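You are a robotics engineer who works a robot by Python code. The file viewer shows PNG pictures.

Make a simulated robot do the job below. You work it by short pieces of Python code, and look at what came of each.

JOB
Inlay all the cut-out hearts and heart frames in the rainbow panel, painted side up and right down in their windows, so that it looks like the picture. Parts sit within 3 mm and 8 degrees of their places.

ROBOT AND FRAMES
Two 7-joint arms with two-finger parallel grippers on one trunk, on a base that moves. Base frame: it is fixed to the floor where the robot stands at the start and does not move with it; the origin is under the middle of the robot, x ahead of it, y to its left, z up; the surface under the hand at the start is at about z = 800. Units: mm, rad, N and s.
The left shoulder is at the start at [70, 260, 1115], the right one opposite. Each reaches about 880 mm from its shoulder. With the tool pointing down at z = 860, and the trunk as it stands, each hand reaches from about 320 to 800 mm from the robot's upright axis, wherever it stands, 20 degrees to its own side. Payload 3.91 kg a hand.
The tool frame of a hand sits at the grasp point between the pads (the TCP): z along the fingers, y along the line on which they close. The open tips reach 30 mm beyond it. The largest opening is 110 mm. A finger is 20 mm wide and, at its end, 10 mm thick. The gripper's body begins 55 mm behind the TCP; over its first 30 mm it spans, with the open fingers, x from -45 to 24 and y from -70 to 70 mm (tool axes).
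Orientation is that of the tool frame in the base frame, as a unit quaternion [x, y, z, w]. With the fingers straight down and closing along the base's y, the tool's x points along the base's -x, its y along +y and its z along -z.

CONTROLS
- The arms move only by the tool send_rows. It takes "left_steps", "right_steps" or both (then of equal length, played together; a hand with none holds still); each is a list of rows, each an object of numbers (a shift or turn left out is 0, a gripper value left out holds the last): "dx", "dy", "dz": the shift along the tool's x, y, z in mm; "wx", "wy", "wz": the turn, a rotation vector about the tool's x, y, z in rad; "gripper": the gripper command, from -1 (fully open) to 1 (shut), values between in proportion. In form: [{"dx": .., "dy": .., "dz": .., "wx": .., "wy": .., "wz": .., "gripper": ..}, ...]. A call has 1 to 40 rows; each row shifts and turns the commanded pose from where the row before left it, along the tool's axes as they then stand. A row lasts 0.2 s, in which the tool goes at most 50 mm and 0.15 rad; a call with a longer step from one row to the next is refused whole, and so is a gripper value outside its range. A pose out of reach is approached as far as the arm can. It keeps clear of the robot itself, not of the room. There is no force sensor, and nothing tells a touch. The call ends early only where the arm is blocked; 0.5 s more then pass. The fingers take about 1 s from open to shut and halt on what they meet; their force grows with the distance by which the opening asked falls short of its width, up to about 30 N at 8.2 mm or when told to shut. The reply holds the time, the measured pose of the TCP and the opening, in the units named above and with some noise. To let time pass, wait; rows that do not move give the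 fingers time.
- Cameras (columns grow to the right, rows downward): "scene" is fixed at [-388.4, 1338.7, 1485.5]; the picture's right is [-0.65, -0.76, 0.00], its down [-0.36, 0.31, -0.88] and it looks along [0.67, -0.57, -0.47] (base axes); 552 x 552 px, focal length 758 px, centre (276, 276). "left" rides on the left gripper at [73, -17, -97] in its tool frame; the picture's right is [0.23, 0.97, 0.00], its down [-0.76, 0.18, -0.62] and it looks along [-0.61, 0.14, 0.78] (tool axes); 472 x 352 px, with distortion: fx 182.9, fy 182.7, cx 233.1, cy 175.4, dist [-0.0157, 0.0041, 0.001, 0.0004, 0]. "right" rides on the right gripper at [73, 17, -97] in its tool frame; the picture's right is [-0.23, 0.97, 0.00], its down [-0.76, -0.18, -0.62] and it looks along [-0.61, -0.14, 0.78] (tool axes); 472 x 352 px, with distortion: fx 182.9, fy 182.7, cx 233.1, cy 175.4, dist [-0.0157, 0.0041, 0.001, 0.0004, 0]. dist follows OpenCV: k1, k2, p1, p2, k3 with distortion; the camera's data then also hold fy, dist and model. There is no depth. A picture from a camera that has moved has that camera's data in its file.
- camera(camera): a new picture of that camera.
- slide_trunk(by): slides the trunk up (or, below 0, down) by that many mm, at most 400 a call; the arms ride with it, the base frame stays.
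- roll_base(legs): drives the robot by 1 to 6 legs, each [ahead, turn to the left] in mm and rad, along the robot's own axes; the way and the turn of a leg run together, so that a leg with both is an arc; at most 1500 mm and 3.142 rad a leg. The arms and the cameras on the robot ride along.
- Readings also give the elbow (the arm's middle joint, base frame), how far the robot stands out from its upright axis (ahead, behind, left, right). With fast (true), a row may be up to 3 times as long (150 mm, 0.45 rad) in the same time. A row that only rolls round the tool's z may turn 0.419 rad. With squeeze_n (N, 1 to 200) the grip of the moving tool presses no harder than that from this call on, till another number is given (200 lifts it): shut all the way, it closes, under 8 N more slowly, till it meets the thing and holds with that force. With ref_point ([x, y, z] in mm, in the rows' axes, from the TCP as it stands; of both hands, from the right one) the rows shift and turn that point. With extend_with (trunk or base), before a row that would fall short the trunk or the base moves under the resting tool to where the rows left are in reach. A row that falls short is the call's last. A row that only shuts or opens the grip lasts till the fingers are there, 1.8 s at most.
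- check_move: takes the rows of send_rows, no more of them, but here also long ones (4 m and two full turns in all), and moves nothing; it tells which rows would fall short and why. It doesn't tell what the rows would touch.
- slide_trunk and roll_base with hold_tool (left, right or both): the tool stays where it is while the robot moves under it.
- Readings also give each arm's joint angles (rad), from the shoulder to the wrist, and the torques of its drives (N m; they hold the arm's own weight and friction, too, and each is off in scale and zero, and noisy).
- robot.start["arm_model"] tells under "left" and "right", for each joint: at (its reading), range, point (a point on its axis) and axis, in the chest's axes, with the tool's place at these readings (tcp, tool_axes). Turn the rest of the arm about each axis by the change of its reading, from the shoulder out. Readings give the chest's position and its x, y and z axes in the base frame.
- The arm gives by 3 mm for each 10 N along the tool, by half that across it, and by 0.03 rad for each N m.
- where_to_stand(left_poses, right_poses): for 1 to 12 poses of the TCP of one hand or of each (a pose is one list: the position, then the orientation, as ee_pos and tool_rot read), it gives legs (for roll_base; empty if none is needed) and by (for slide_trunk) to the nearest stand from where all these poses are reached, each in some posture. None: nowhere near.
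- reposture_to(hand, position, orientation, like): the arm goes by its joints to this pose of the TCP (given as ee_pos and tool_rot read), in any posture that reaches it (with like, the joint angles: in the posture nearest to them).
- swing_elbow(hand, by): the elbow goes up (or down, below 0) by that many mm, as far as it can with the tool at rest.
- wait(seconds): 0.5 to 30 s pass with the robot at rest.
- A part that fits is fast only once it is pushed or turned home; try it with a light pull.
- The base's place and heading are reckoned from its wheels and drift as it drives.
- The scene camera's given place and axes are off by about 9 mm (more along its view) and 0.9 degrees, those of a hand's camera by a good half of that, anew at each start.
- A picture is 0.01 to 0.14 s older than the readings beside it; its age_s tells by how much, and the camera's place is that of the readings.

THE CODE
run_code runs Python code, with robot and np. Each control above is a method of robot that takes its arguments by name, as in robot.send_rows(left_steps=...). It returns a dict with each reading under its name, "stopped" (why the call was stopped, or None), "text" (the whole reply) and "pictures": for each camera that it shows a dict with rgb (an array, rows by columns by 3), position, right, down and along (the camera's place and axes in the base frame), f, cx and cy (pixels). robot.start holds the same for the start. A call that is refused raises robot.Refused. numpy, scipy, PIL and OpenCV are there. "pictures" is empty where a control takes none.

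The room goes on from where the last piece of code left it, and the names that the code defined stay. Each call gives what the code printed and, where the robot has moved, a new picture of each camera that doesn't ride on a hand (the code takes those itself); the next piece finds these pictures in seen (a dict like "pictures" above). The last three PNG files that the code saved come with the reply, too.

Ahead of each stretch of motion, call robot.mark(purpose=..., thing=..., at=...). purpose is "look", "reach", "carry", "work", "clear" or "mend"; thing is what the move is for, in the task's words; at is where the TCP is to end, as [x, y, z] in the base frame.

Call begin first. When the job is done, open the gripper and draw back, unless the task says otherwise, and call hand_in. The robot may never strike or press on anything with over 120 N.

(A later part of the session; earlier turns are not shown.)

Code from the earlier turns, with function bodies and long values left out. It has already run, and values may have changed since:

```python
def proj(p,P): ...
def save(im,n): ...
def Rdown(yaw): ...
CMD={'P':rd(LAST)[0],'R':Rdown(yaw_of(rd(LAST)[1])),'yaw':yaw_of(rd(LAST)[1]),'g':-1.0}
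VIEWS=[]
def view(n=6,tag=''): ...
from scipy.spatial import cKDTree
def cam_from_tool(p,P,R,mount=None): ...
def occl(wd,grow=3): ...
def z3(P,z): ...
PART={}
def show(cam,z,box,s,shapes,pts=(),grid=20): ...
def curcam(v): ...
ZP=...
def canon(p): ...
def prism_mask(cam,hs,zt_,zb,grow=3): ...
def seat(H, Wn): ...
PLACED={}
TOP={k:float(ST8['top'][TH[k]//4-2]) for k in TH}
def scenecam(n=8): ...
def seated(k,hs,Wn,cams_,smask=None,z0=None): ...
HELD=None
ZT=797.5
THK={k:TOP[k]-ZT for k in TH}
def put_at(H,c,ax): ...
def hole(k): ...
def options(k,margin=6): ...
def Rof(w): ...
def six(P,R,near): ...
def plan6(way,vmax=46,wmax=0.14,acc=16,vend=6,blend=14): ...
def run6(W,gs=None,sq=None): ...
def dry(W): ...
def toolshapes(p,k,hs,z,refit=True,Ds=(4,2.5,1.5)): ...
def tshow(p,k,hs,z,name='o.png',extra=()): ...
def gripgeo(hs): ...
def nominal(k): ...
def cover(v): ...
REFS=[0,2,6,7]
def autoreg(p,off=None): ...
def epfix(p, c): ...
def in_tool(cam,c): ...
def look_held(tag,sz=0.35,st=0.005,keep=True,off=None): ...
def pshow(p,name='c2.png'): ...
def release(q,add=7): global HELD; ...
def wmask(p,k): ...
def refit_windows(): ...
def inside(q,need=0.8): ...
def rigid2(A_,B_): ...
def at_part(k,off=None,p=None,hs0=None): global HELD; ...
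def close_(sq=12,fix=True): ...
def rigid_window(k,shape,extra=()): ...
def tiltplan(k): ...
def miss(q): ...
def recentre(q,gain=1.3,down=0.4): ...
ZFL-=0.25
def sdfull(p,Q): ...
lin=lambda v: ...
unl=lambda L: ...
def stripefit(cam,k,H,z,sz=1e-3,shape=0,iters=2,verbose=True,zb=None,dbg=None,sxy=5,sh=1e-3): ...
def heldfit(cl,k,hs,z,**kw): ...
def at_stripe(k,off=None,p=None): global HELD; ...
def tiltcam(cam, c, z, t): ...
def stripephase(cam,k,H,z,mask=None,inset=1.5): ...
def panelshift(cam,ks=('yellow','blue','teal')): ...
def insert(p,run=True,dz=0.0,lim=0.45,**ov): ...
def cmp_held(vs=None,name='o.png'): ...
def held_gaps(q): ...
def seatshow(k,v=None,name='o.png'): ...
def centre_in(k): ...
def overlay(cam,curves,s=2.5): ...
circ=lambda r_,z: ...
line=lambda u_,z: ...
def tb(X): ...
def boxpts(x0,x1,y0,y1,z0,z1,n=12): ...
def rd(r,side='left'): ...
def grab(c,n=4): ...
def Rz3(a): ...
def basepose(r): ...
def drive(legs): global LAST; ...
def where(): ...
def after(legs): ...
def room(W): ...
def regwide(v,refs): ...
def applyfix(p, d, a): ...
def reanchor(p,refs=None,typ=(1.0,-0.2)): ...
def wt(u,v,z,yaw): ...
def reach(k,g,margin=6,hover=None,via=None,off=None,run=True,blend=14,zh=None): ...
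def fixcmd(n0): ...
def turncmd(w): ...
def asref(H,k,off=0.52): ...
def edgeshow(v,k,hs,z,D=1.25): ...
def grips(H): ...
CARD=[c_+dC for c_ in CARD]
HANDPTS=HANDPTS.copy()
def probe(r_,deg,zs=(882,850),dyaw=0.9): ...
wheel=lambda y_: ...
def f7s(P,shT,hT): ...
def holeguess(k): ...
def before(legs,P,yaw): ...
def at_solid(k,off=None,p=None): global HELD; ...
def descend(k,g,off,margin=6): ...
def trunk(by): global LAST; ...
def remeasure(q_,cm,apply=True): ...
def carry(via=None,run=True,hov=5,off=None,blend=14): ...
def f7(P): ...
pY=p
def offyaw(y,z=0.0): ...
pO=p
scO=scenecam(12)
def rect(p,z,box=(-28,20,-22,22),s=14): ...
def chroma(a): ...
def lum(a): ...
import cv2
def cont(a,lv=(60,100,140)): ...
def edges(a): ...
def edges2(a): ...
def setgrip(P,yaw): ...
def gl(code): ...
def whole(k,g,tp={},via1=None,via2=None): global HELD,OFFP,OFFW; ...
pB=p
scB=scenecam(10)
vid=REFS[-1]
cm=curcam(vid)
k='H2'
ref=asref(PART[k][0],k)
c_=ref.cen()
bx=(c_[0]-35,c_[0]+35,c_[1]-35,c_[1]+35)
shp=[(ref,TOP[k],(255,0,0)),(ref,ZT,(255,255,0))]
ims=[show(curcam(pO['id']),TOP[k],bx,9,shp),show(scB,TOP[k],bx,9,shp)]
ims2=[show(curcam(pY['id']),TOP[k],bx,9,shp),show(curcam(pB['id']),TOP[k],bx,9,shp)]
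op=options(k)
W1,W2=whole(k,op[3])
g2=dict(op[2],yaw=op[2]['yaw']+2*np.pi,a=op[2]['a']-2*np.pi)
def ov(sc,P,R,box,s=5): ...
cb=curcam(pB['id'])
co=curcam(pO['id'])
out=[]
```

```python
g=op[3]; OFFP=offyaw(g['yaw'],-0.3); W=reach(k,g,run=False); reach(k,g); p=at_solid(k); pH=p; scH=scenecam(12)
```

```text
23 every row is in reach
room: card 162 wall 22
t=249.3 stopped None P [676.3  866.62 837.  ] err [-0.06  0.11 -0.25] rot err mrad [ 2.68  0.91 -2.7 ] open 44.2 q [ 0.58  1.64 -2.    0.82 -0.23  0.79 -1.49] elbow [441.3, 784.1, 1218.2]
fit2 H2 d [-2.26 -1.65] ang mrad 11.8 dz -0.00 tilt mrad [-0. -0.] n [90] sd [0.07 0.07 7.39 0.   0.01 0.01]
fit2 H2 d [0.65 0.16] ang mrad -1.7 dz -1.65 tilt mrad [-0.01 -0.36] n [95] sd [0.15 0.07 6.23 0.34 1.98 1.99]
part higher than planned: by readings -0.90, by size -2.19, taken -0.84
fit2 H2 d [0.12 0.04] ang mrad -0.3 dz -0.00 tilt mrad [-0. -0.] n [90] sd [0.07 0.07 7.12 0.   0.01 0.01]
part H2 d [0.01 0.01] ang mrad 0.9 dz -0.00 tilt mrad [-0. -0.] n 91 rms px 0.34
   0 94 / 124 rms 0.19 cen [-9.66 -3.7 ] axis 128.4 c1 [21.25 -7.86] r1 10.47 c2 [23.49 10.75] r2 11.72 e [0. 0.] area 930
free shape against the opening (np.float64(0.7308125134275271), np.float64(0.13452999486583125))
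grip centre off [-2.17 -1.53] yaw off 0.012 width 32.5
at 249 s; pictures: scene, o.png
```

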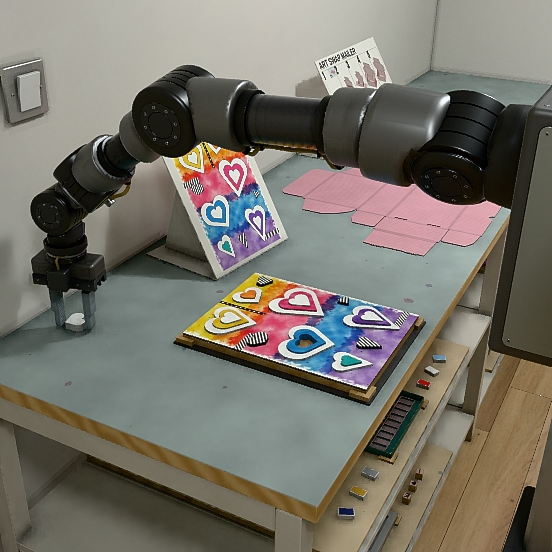

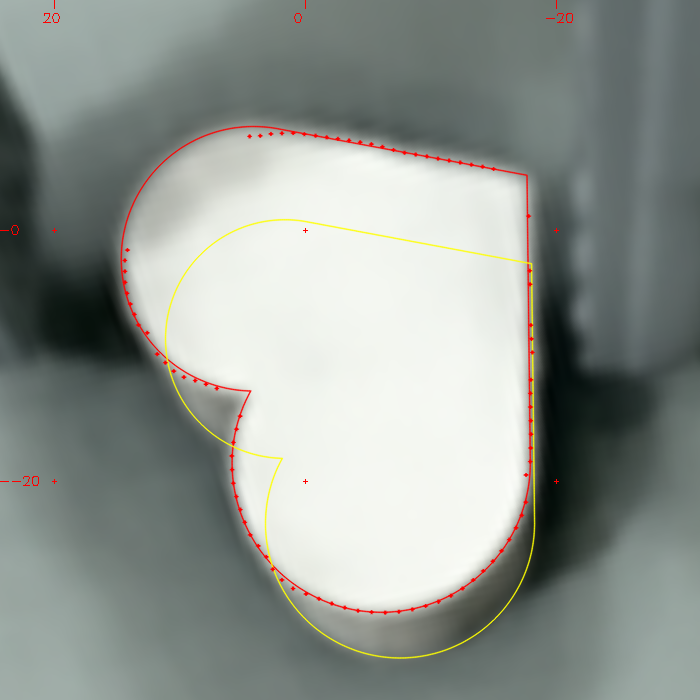

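```python
hs_pre=[H.copy() for H in HELD['hs']]
p=close_(fix=False); pg=p; HELD['yaw1']=g['yaw']+g['a']; OFFW=np.array([0.9,1.0,0.0]); print(HELD['yaw1'])
save(edgeshow(p,k,HELD['hs'],HELD['z']),'o.png'); W=carry(run=False); print(np.round(W[[0,1,2,3,-3,-2,-1]],2))
```

```text
t=250.7 stopped None P [676.3  866.12 837.1 ] err [-0.06 -0.39 -0.15] rot err mrad [ 0.89  1.79 -2.7 ] open 31.6 q [ 0.58  1.64 -1.99  0.83 -0.23  0.79 -1.49] elbow [441.3, 784.1, 1218.2]
fit2 H2 d [0.81 0.17] ang mrad 1.3 dz -0.31 tilt mrad [-0.69 -0.07] n [59] sd [ 0.13  0.16 16.64  0.29  2.93  2.99]
grip centre off [-1.37  0.68] yaw off 0.001 width 32.5
fingertips above underside 7.65
-1.5457852248681263
play 0.52 rms 0.00 {'al': 0.13, 'd1': np.float64(2.028855553592332), 'd2': 5, 's0': 1.3, 'sc': np.float64(-0.7675366596522826), 'b': array([-0.76, -0.65])}
23 every row is in reach
room: card 166 wall 22
[[676.36 866.51 846.83  -4.06   0.     0.  ]
 [676.36 866.51 872.39  -4.06   0.     0.  ]
 [664.73 856.3  892.33  -3.96   0.    -0.  ]
 [647.68 841.35 892.31  -3.82   0.01  -0.01]
 [370.57 598.25 886.05  -1.55   0.08  -0.1 ]
 [369.25 597.08 875.11  -1.54   0.08  -0.1 ]
 [369.25 597.08 870.92  -1.54   0.08  -0.1 ]]
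at 251 s; pictures: scene, o.png
```

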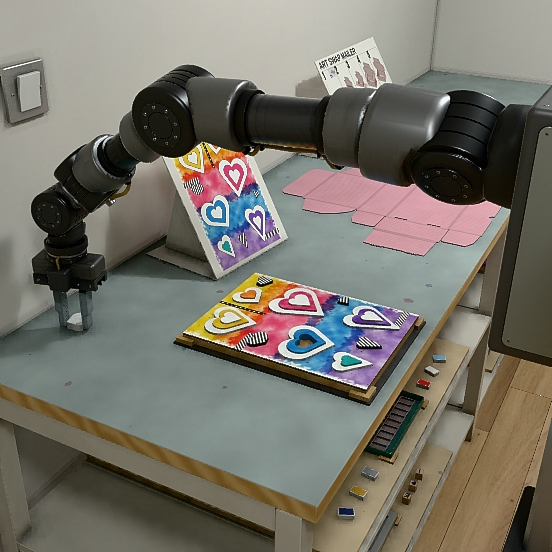

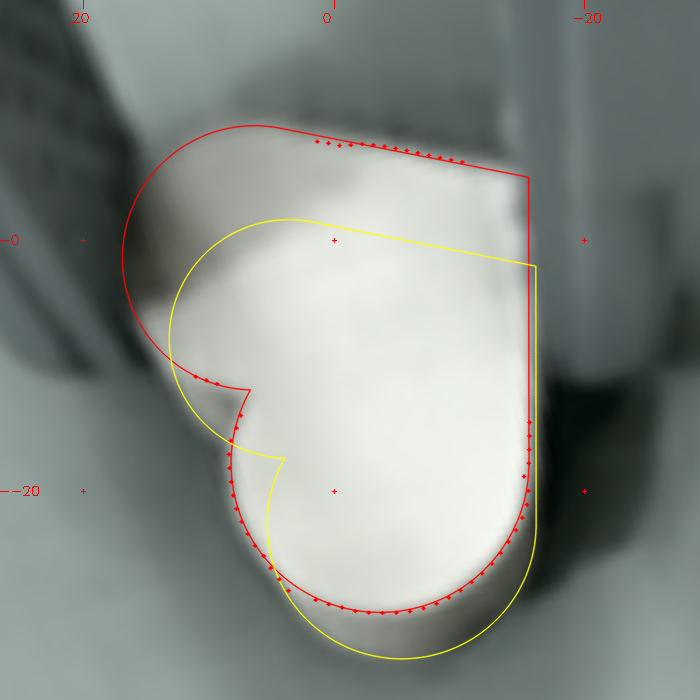

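```python
carry(); p=look_held('hover',keep=False); held_gaps(p); cmp_held((pg,p))
cm=curcam(p['id']); cm['mask']=occl(p['open'])|prism_mask(canon(p),HELD['hs'],HELD['z']+0.5,HELD['z']-THK[k]-0.5,3)
d_=PLACED['blue']; h2=remeasure('blue',cm,apply=False)
c_=d_['hs'][0].cen(); save(show(cm,d_['z'],(c_[0]-45,c_[0]+45,c_[1]-45,c_[1]+45),10,[(H,d_['z'],(255,0,0)) for H in d_['hs']]),'c2.png')
```

```text
play 0.52 rms 0.00 {'al': 0.13, 'd1': np.float64(2.028855553592332), 'd2': 5, 's0': 1.3, 'sc': np.float64(-0.7675366596522826), 'b': array([-0.76, -0.65])}
t=255.9 stopped None P [367.8  597.03 871.9 ] err [-1.44 -0.05  0.98] rot err mrad [ 2.71 -3.77 -0.15] open 31.6 q [ 0.89  1.6  -1.44  2.44 -1.31 -0.45  2.03] elbow [448.2, 761.7, 1226.2]
reg 117 {'prior': (6, 1.74), 'pair114': (100, 0.33), 'pair81': (50, 0.78), 'pair2': (98, 0.75)} dv [ 1.52  1.1  -0.42 -1.22 -0.03 -2.32] sd [0.03 0.03 0.03 0.44 0.26 0.16] true-cmd [0.66 1.11 0.17] [ 1.41 -3.12 -1.24]
fit2 H2 d [ 0.03 -0.06] ang mrad 10.2 dz -0.52 tilt mrad [-1.73 -0.43] n [68, 17] sd [ 0.12  0.14 13.74  0.25  4.48  4.84]
gap   [ 1.54  1.6   1.66  1.19  0.22 -0.48 -0.65  0.37 -0.09 -0.41 -0.19  0.56  1.25  1.41]
depth [-4.68 -5.4  -6.11 -6.92 -8.01 -8.79 -8.8  -8.42 -9.12 -9.39 -8.61 -7.32 -6.31 -5.47]
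offset at the part [0.79 1.17 0.16] yaw -0.0012
by the grip measurement:
gap   [ 1.43  1.61  1.59  1.14  0.26 -0.38 -0.53  0.3  -0.18 -0.48 -0.2   0.62  1.31  1.37]
depth [-5.22 -5.93 -6.64 -7.45 -8.53 -9.31 -9.32 -8.93 -9.63 -9.9  -9.13 -7.83 -6.84 -6.  ]
fit2 blue d [0.18 0.1 ] ang mrad -12.4 dz -0.02 tilt mrad [-0.13  0.01] n [99] sd [0.07 0.08 4.85 0.1  1.   1.  ]
blue opening moved by [0.17 0.11]
at 256 s; pictures: scene, o.png, c2.png
```

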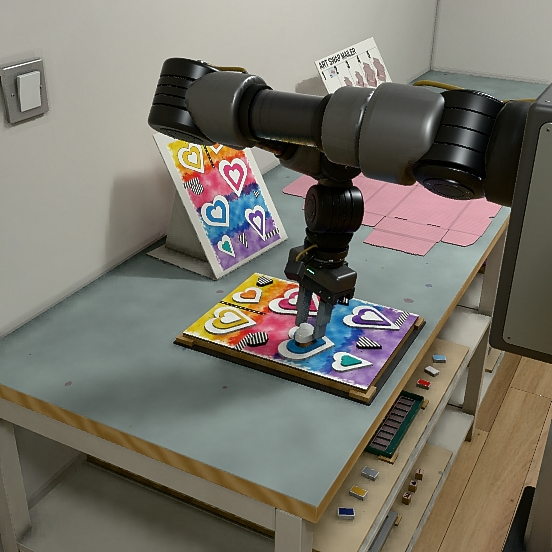

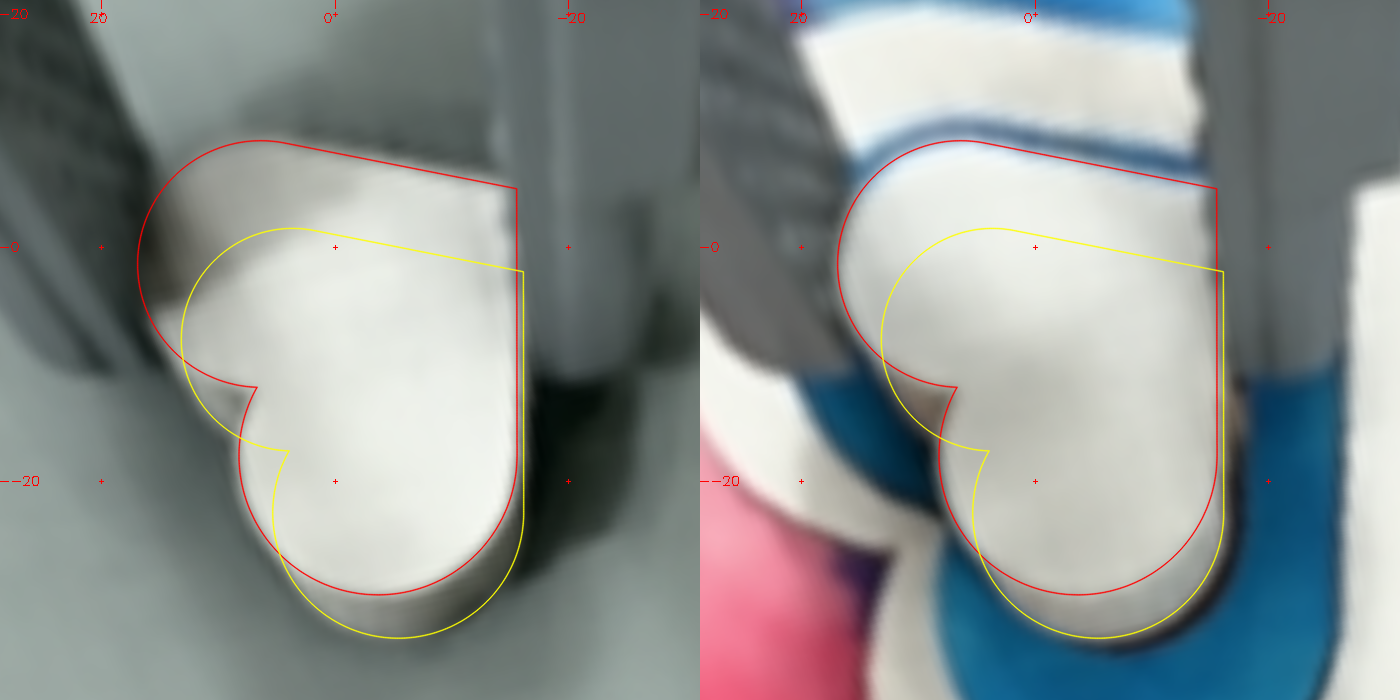

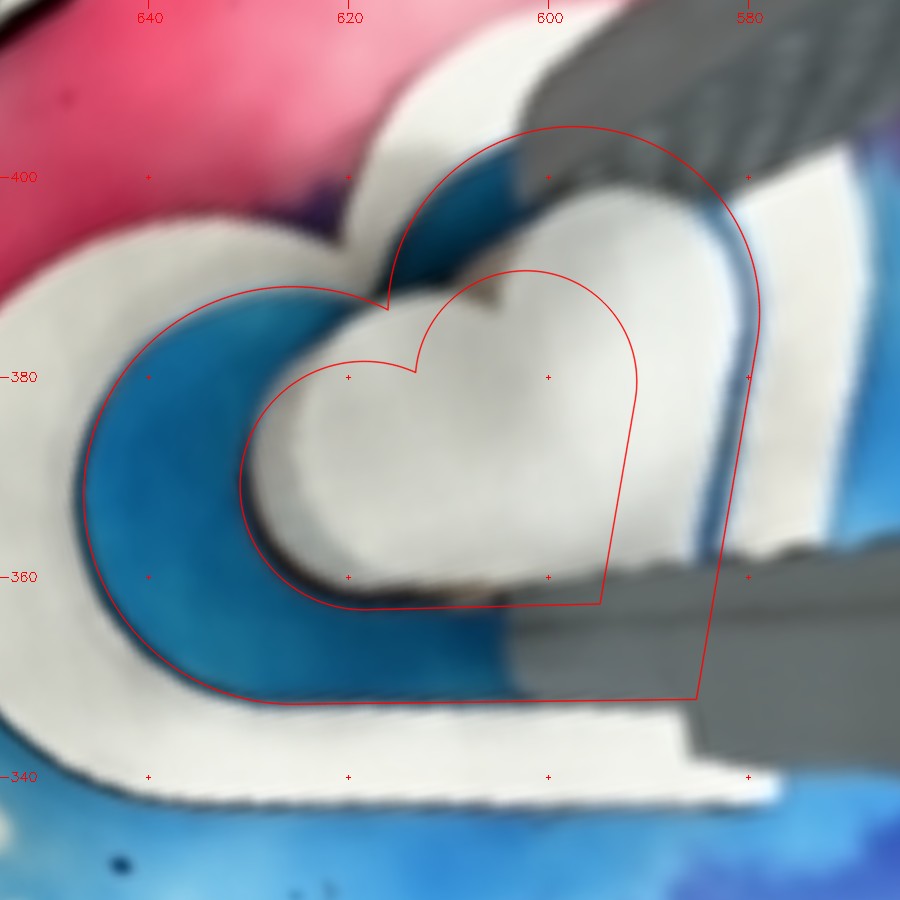

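```python
p['off']=np.array([1.15,1.12,0.0]); insert(p,run=False); insert(p); q=look_held('in',sz=1,st=0.02,keep=False,off=p['off']); held_gaps(q); cmp_held((p,q))
```

```text
fingers over rim [8.24 5.94 4.21 4.21 4.21 4.93 5.62 2.65]
fingers over rim [8.24 5.94 4.21 4.21 4.21 4.93 5.62 2.65]
t=258.0 stopped None P [370.9  600.13 859.5 ] err [-0.99  0.66  0.3 ] rot err mrad [ 1.47 -4.23  0.17] open 31.6 q [ 0.84  1.71 -1.5   2.35 -1.01 -0.38  1.76] elbow [438.5, 788.4, 1247.7]
reg 118 {'prior': (6, 1.11), 'pair114': (106, 0.22), 'pair81': (54, 0.86), 'pair2': (102, 0.93)} dv [ 2.19  1.   -0.46  1.15 -1.09  0.12] sd [0.03 0.03 0.02 0.42 0.23 0.15] true-cmd [0.57 0.6  0.29] [ 2.24 -4.36  1.44]
fit2 H2 d [0.05 0.01] ang mrad 12.0 dz -0.02 tilt mrad [ 4.77 -6.23] n [70, 32] sd [ 0.13  0.15 14.52  0.28  8.06 13.61]
gap   [-0.39 -0.27 -0.15  0.14  0.71  1.17  1.23  1.8   1.31  1.52  1.01  0.17 -0.2  -0.05]
depth [4.65 4.66 4.67 4.69 4.71 4.74 4.74 4.74 4.76 4.77 4.76 4.73 4.7  4.68]
offset at the part [0.74 0.68 0.25] yaw 0.0014
by the grip measurement:
gap   [-0.22 -0.19 -0.17  0.11  0.76  1.27  1.32  1.81  1.21  1.4   0.97  0.23 -0.14 -0.12]
depth [4.79 4.76 4.73 4.69 4.65 4.63 4.64 4.66 4.64 4.64 4.67 4.72 4.75 4.77]
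at 258 s; pictures: scene, o.png
```

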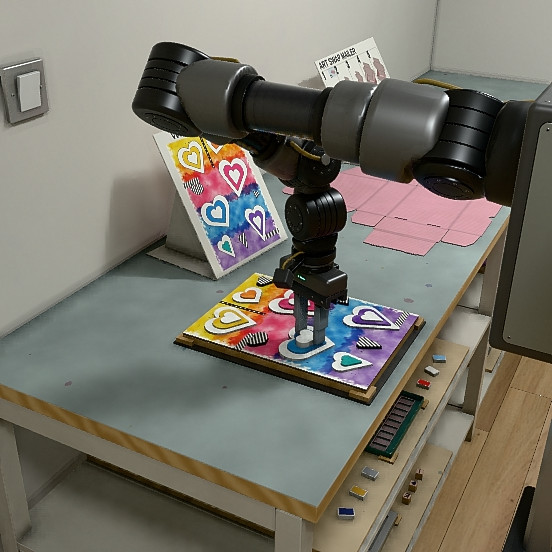

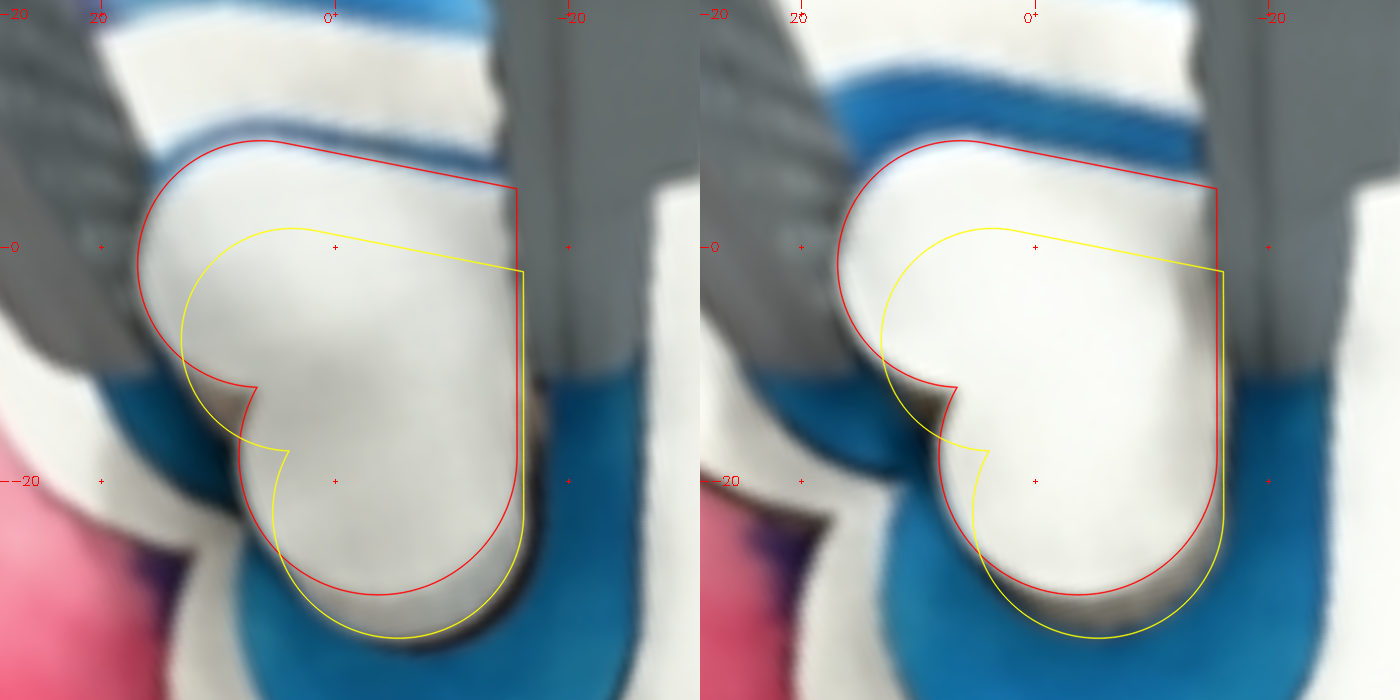

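```python
ok=release(q); print(ok); seatshow(k)
```

```text
t=259.0 stopped None P [372.2  599.63 860.3 ] err [0.31 0.16 1.1 ] rot err mrad [ 1.47 -4.23  0.17] open 38.6 q [ 0.84  1.71 -1.5   2.35 -1.01 -0.38  1.76] elbow [440.9, 791.0, 1249.5]
reg 119 {'prior': (6, 0.64), 'pair114': (108, 0.26), 'pair81': (52, 0.95), 'pair2': (98, 0.86)} dv [ 0.66  1.27 -0.49  0.26 -0.18 -0.15] sd [0.03 0.03 0.02 0.41 0.22 0.15] true-cmd [0.84 1.46 0.89] [ 1.68 -3.96  1.14]
fit2 H2 d [-1.   -0.03] ang mrad 4.7 dz -0.46 tilt mrad [0.08 1.59] n [91, 60] sd [ 0.09  0.11  7.29  0.23 11.94  8.32]
H2 top against its seated height: mean -0.46 min -0.49 max -0.42 least gap -0.53
True
at 259 s; pictures: scene, c2.png, o.png
```

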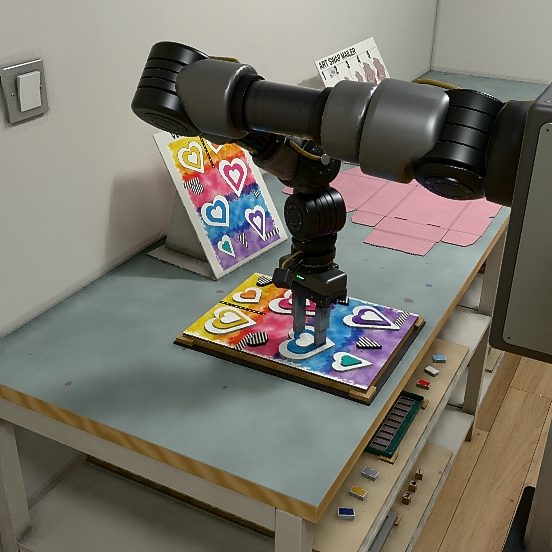

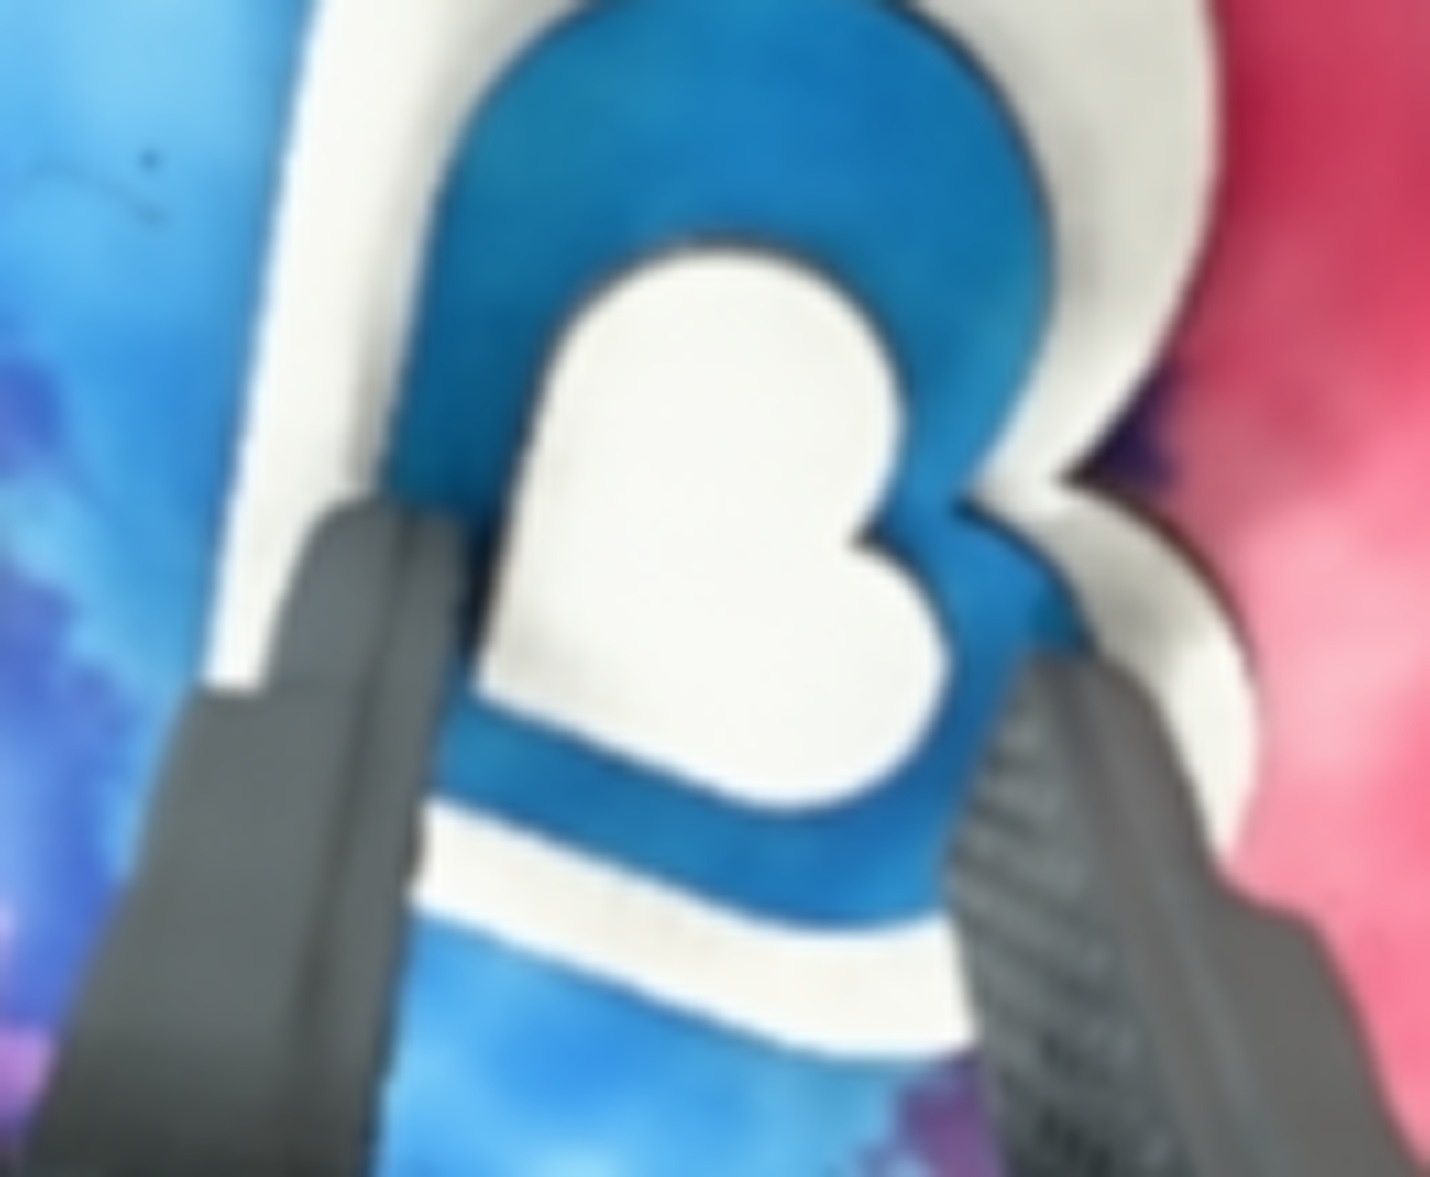

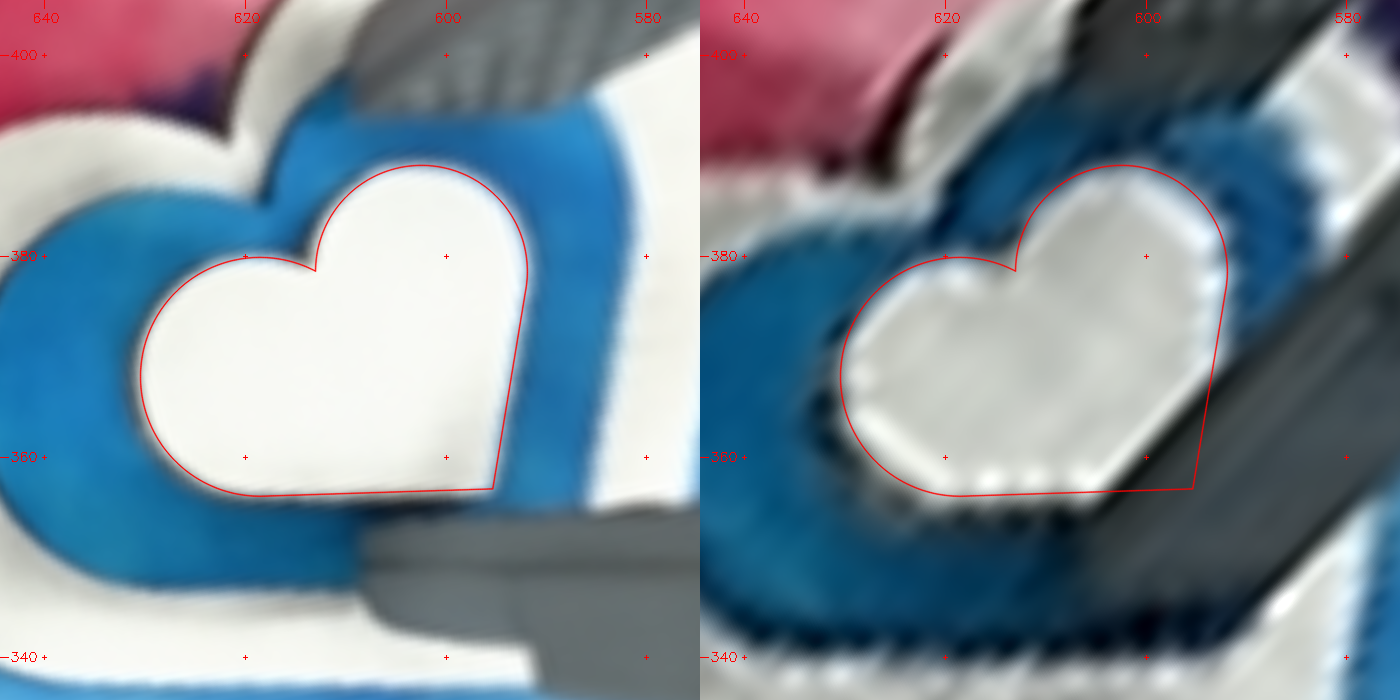

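```python
P=CMD['P']; print(P,CMD['yaw'])
allp=np.vstack([z3(v['hs'][0].dense(20),v['z']) for v in PLACED.values()]); print(len(PLACED),list(PART),allp.min(0),allp.max(0))
for T in [(410,660,1000),(420,680,1020),(430,700,1000),(400,650,970)]:
    W=plan6([(P[0],P[1],P[2]+45,CMD['yaw']),T+(CMD['yaw'],)],blend=20); print(T,len(W),dry(W)); 
    c=cam_from_tool(VIEWS[119],np.array(T,float),Rdown(CMD['yaw'])); u=proj(c,allp); m=occl(110); ins=(u[:,0]>2)&(u[:,0]<469)&(u[:,1]>2)&(u[:,1]<349); vis=ins.copy(); vis[ins]=~m[u[ins,1].astype(int),u[ins,0].astype(int)]
    us=proj(scH,allp); uh=proj(scH,HANDPTS@Rdown(CMD['yaw']).T+T); print(' hand view share %.2f'%vis.mean(),'scene gap px %.0f'%cKDTree(uh).query(us)[0].min(), uh[:,1].max(), us[:,1].min())
```

```text
[371.89 599.46 859.2 ] -1.5458616673195067
20 [] [259.06 439.28 820.75] [594.55 711.73 826.68]
(410, 660, 1000) 8 every row is in reach
 hand view share 1.00 scene gap px 8 277.39638448335126 275.4111144463817
(420, 680, 1020) 8 every row is in reach
 hand view share 1.00 scene gap px 11 266.85614350450027 275.4111144463817
(430, 700, 1000) 8 every row is in reach
 hand view share 1.00 scene gap px 1 280.33683887200027 275.4111144463817
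(400, 650, 970) 7 every row is in reach
 hand view share 1.00 scene gap px 0 295.48713772365477 275.4111144463817
at 259 s; pictures: scene
```

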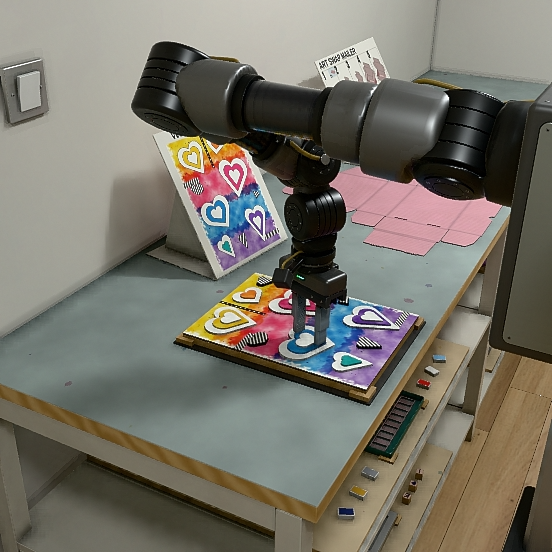

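```python
T=(410,660,1005); W=plan6([(P[0],P[1],P[2]+45,CMD['yaw']),T+(CMD['yaw'],)],blend=20); print(np.round(W[:,:3]),dry(W))
robot.mark(purpose='clear',thing='rainbow panel',at=[float(a) for a in T]); run6(W,[None if w[2]<880 else -1.0 for w in W])
pF=view(16,'final'); scF=scenecam(16)
save(cv2.resize(np.array(pF['rgb']),None,fx=3,fy=3,interpolation=cv2.INTER_CUBIC),'c2.png')
```

```text
[[ 372.  599.  867.]
 [ 372.  600.  889.]
 [ 379.  611.  921.]
 [ 391.  629.  954.]
 [ 400.  644.  979.]
 [ 406.  653.  994.]
 [ 409.  658. 1002.]
 [ 410.  660. 1005.]] every row is in reach
t=261.0 stopped None P [ 409.43  659.91 1006.2 ] err [-0.57 -0.09  1.2 ] rot err mrad [-1.4  -1.43  1.57] open 110.1 q [ 0.85  2.15 -1.13  2.42 -1.18  0.1   1.6 ] elbow [353.0, 881.8, 1360.7]
at 261 s; pictures: scene, c2.png
```

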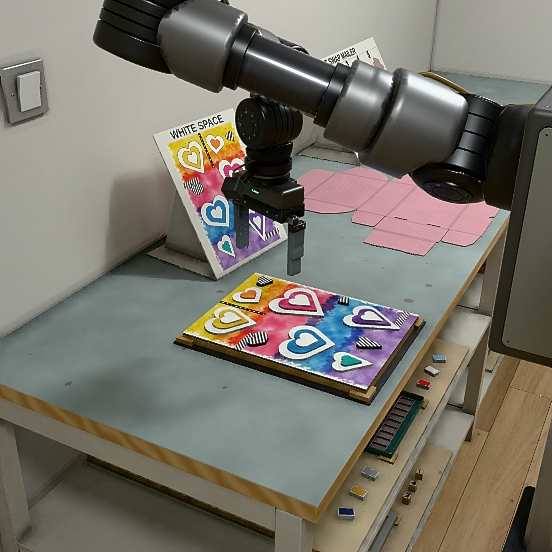

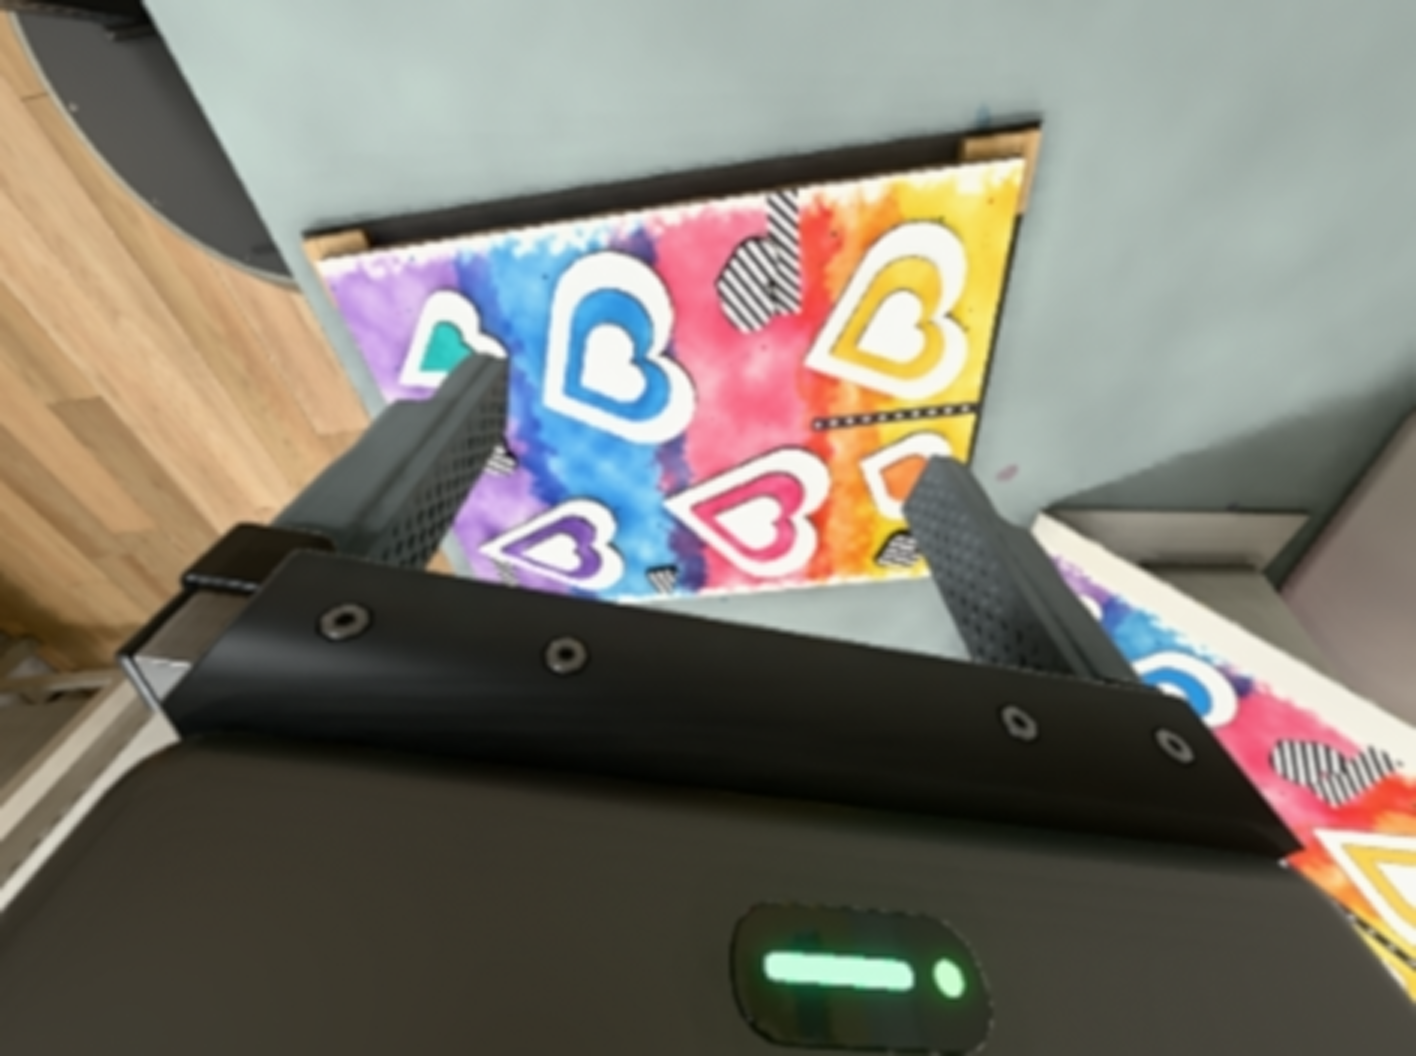

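```python
s_=7; x0,y0,x1,y1=165,262,435,412
im=cv2.resize(np.array(scF['rgb']),None,fx=s_,fy=s_,interpolation=cv2.INTER_CUBIC); im0=im.copy()
for kk_,v_ in PLACED.items():
    H=hole(kk_)[0].offset(-0.52); u=proj(scF,z3(H.dense(100),ZFL+THK[kk_]))
    cv2.polylines(im,[np.round((u+0.5)*s_*16-8).astype(np.int32)],True,(0,255,0),1,cv2.LINE_AA,4)
save(im[y0*s_:y1*s_,x0*s_:x1*s_],'o.png')
# card against panel
fL,fR,tL,tR=CARD
def warp(cam,A,Bx,By,w,h):
    a,b=np.meshgrid((np.arange(w)+0.5)/w,(np.arange(h)+0.5)/h); X=A+a[...,None]*Bx+b[...,None]*By
    u=proj(cam,X.reshape(-1,3)).reshape(h,w,2).astype(np.float32); return cv2.remap(np.array(cam['rgb']),u[...,0],u[...,1],cv2.INTER_CUBIC)
st0=robot.start['pictures']['scene']['rgb']; sc0=dict(scF,rgb=st0)
card=warp(sc0,tL,tR-tL,fL-tL,620,780)
uv=tb(allp); A=np.array(wt(uv[:,0].max()+30,uv[:,1].max()+30,ZP+5,0)[:3]); Bx=np.array(wt(uv[:,0].max()+30,uv[:,1].min()-30,ZP+5,0)[:3])-A; By=np.array(wt(uv[:,0].min()-30,uv[:,1].max()+30,ZP+5,0)[:3])-A
save(np.hstack([card,warp(scF,A,Bx,By,620,780)]),'c2.png')
save(cv2.resize(np.hstack([st0,np.array(scF['rgb'])]),None,fx=1.5,fy=1.5,interpolation=cv2.INTER_CUBIC),'c3.png')
```

```text
at 261 s; pictures: o.png, c2.png, c3.png
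```

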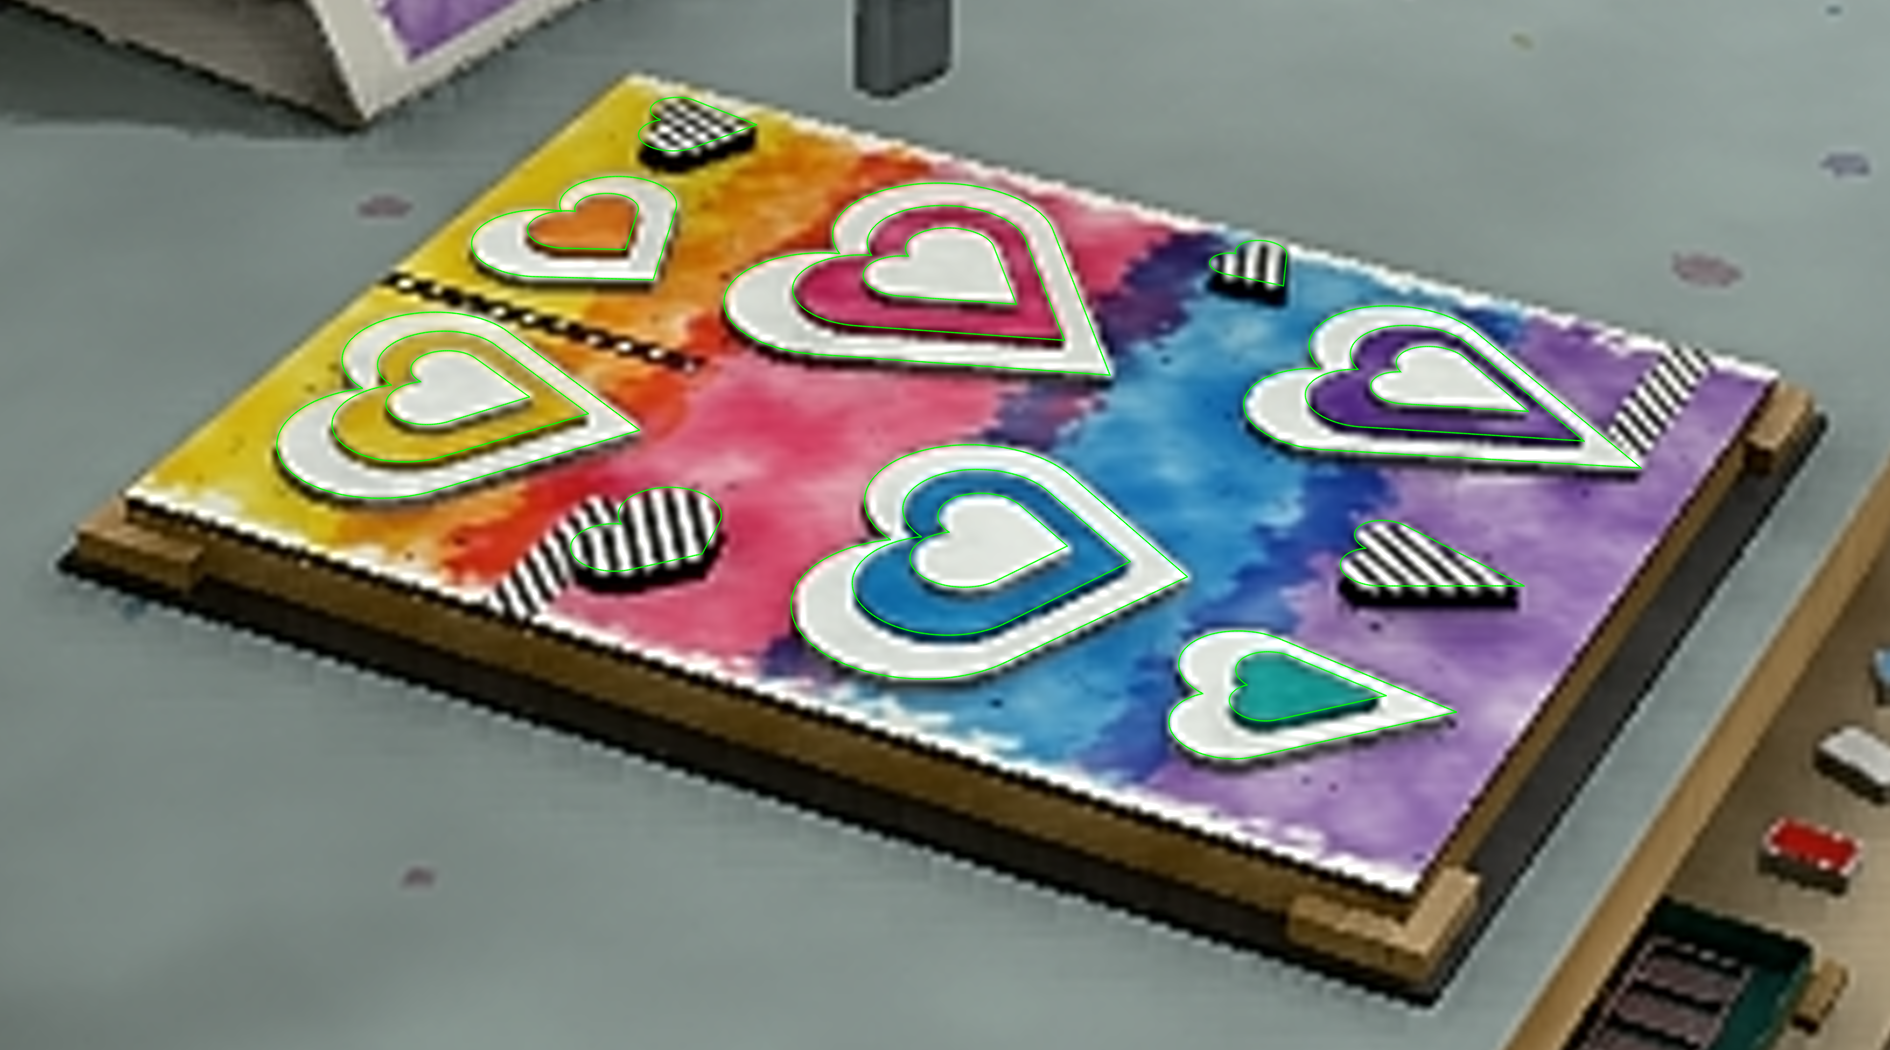

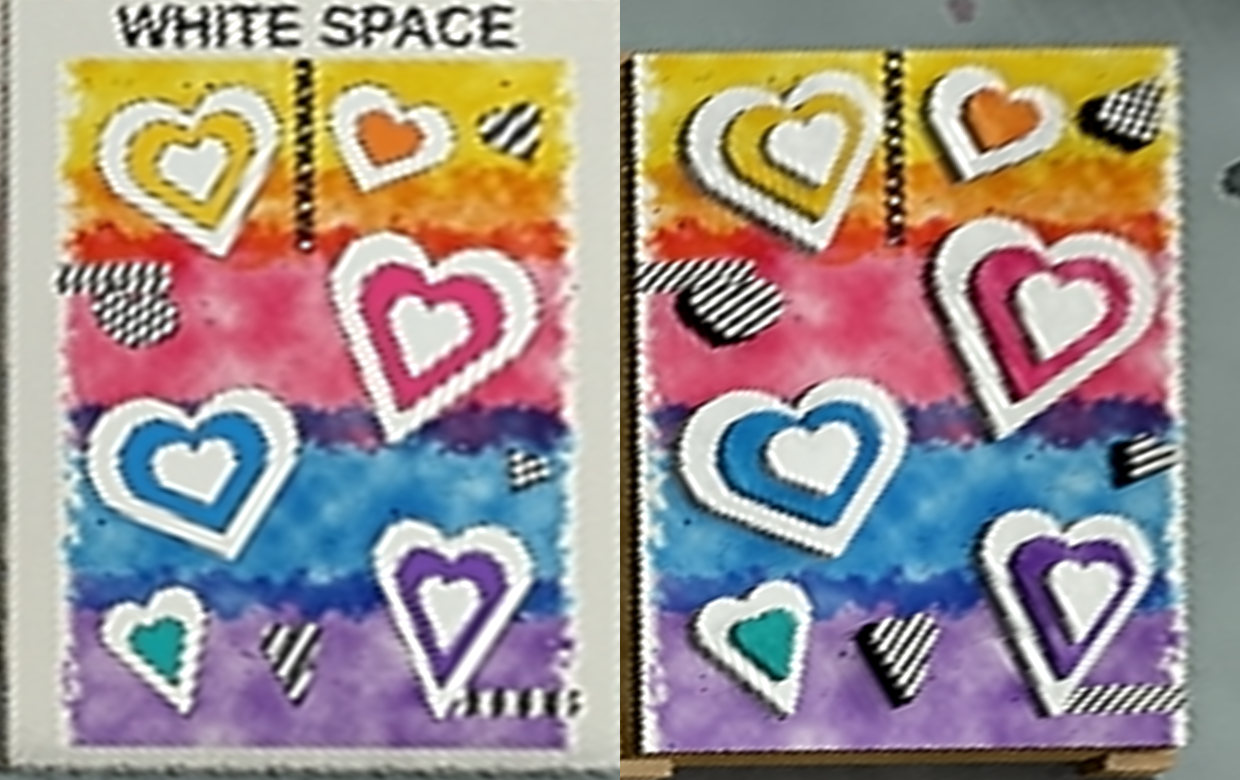

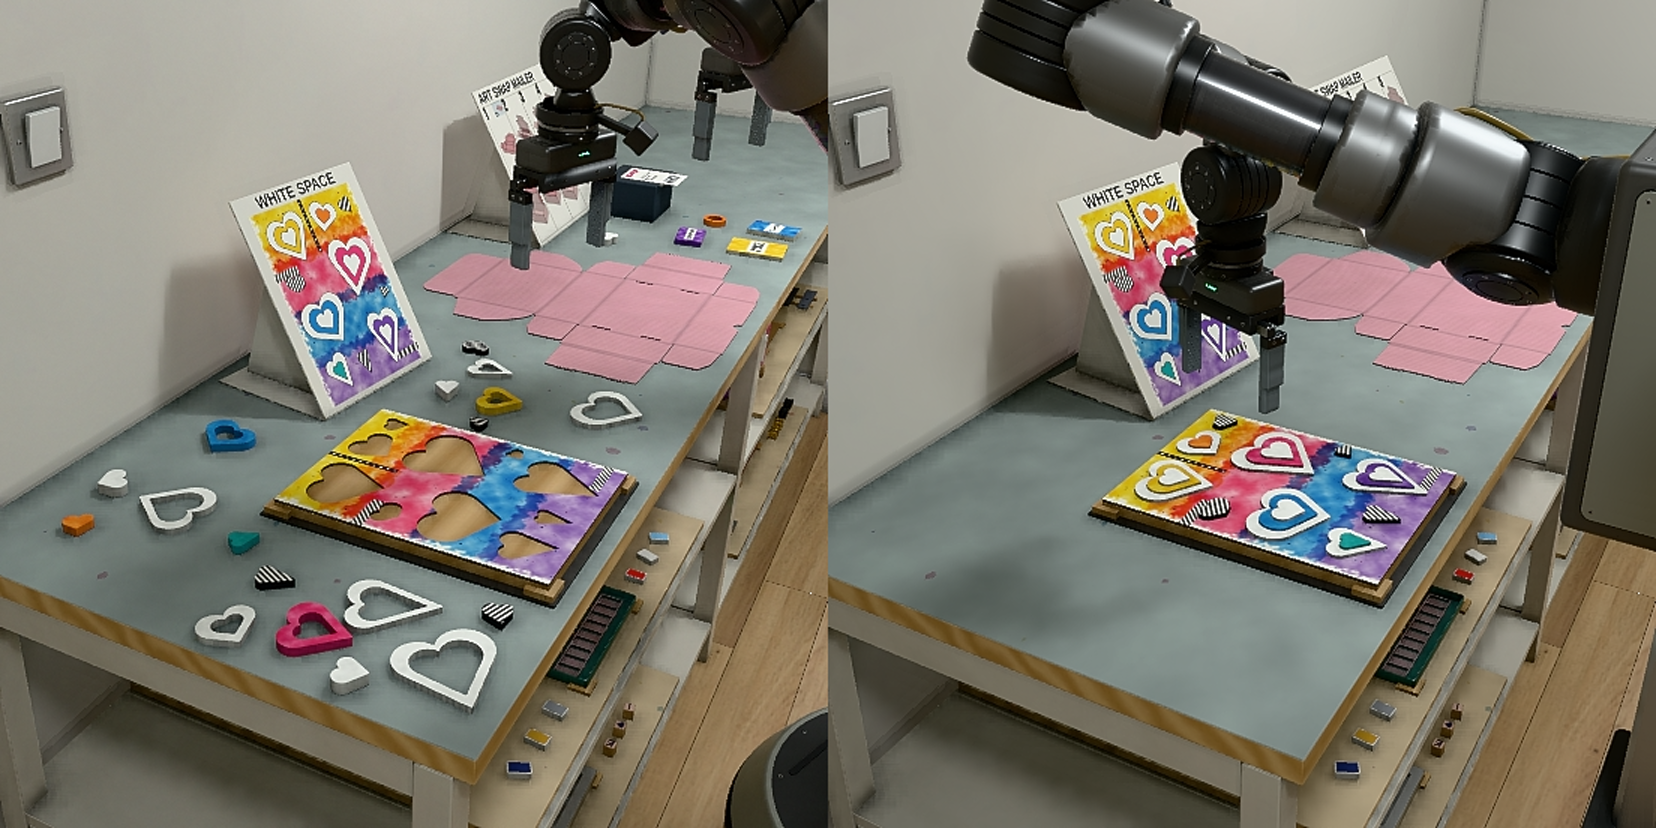

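```python
tiles=[]
for kk_ in ['S_round','S_left','S_tiny','S_long','orange','teal','H1','H2','H3','H4']:
    H=hole(kk_)[0].offset(-0.52); z0=ZFL+THK[kk_]; uc=proj(scF,z3(H.cen()[None],z0))[0]; s_=11; x0,y0=int(uc[0]-17),int(uc[1]-13)
    im=cv2.resize(np.array(scF['rgb'])[y0:y0+30,x0:x0+34],None,fx=s_,fy=s_,interpolation=cv2.INTER_CUBIC)
    for zz_,col in ((z0,(0,255,0)),(z0+3,(255,0,0))):
        u=proj(scF,z3(H.dense(100),zz_))-[x0,y0]; cv2.polylines(im,[np.round((u+0.5)*s_*16-8).astype(np.int32)],True,col,1,cv2.LINE_AA,4)
    cv2.putText(im,kk_,(5,18),0,0.6,(255,255,255),2); tiles.append(im)
save(np.vstack([np.hstack(tiles[:5]),np.hstack(tiles[5:])]),'o.png')
r_=robot.camera(camera='right'); save(cv2.resize(r_['pictures']['right']['rgb'],None,fx=2.5,fy=2.5,interpolation=cv2.INTER_CUBIC),'c2.png')
print({a:r_[a] for a in r_ if 'opening' in a or 'ee_pos' in a})
```

```text
{}
at 261 s; pictures: o.png, c2.png
```

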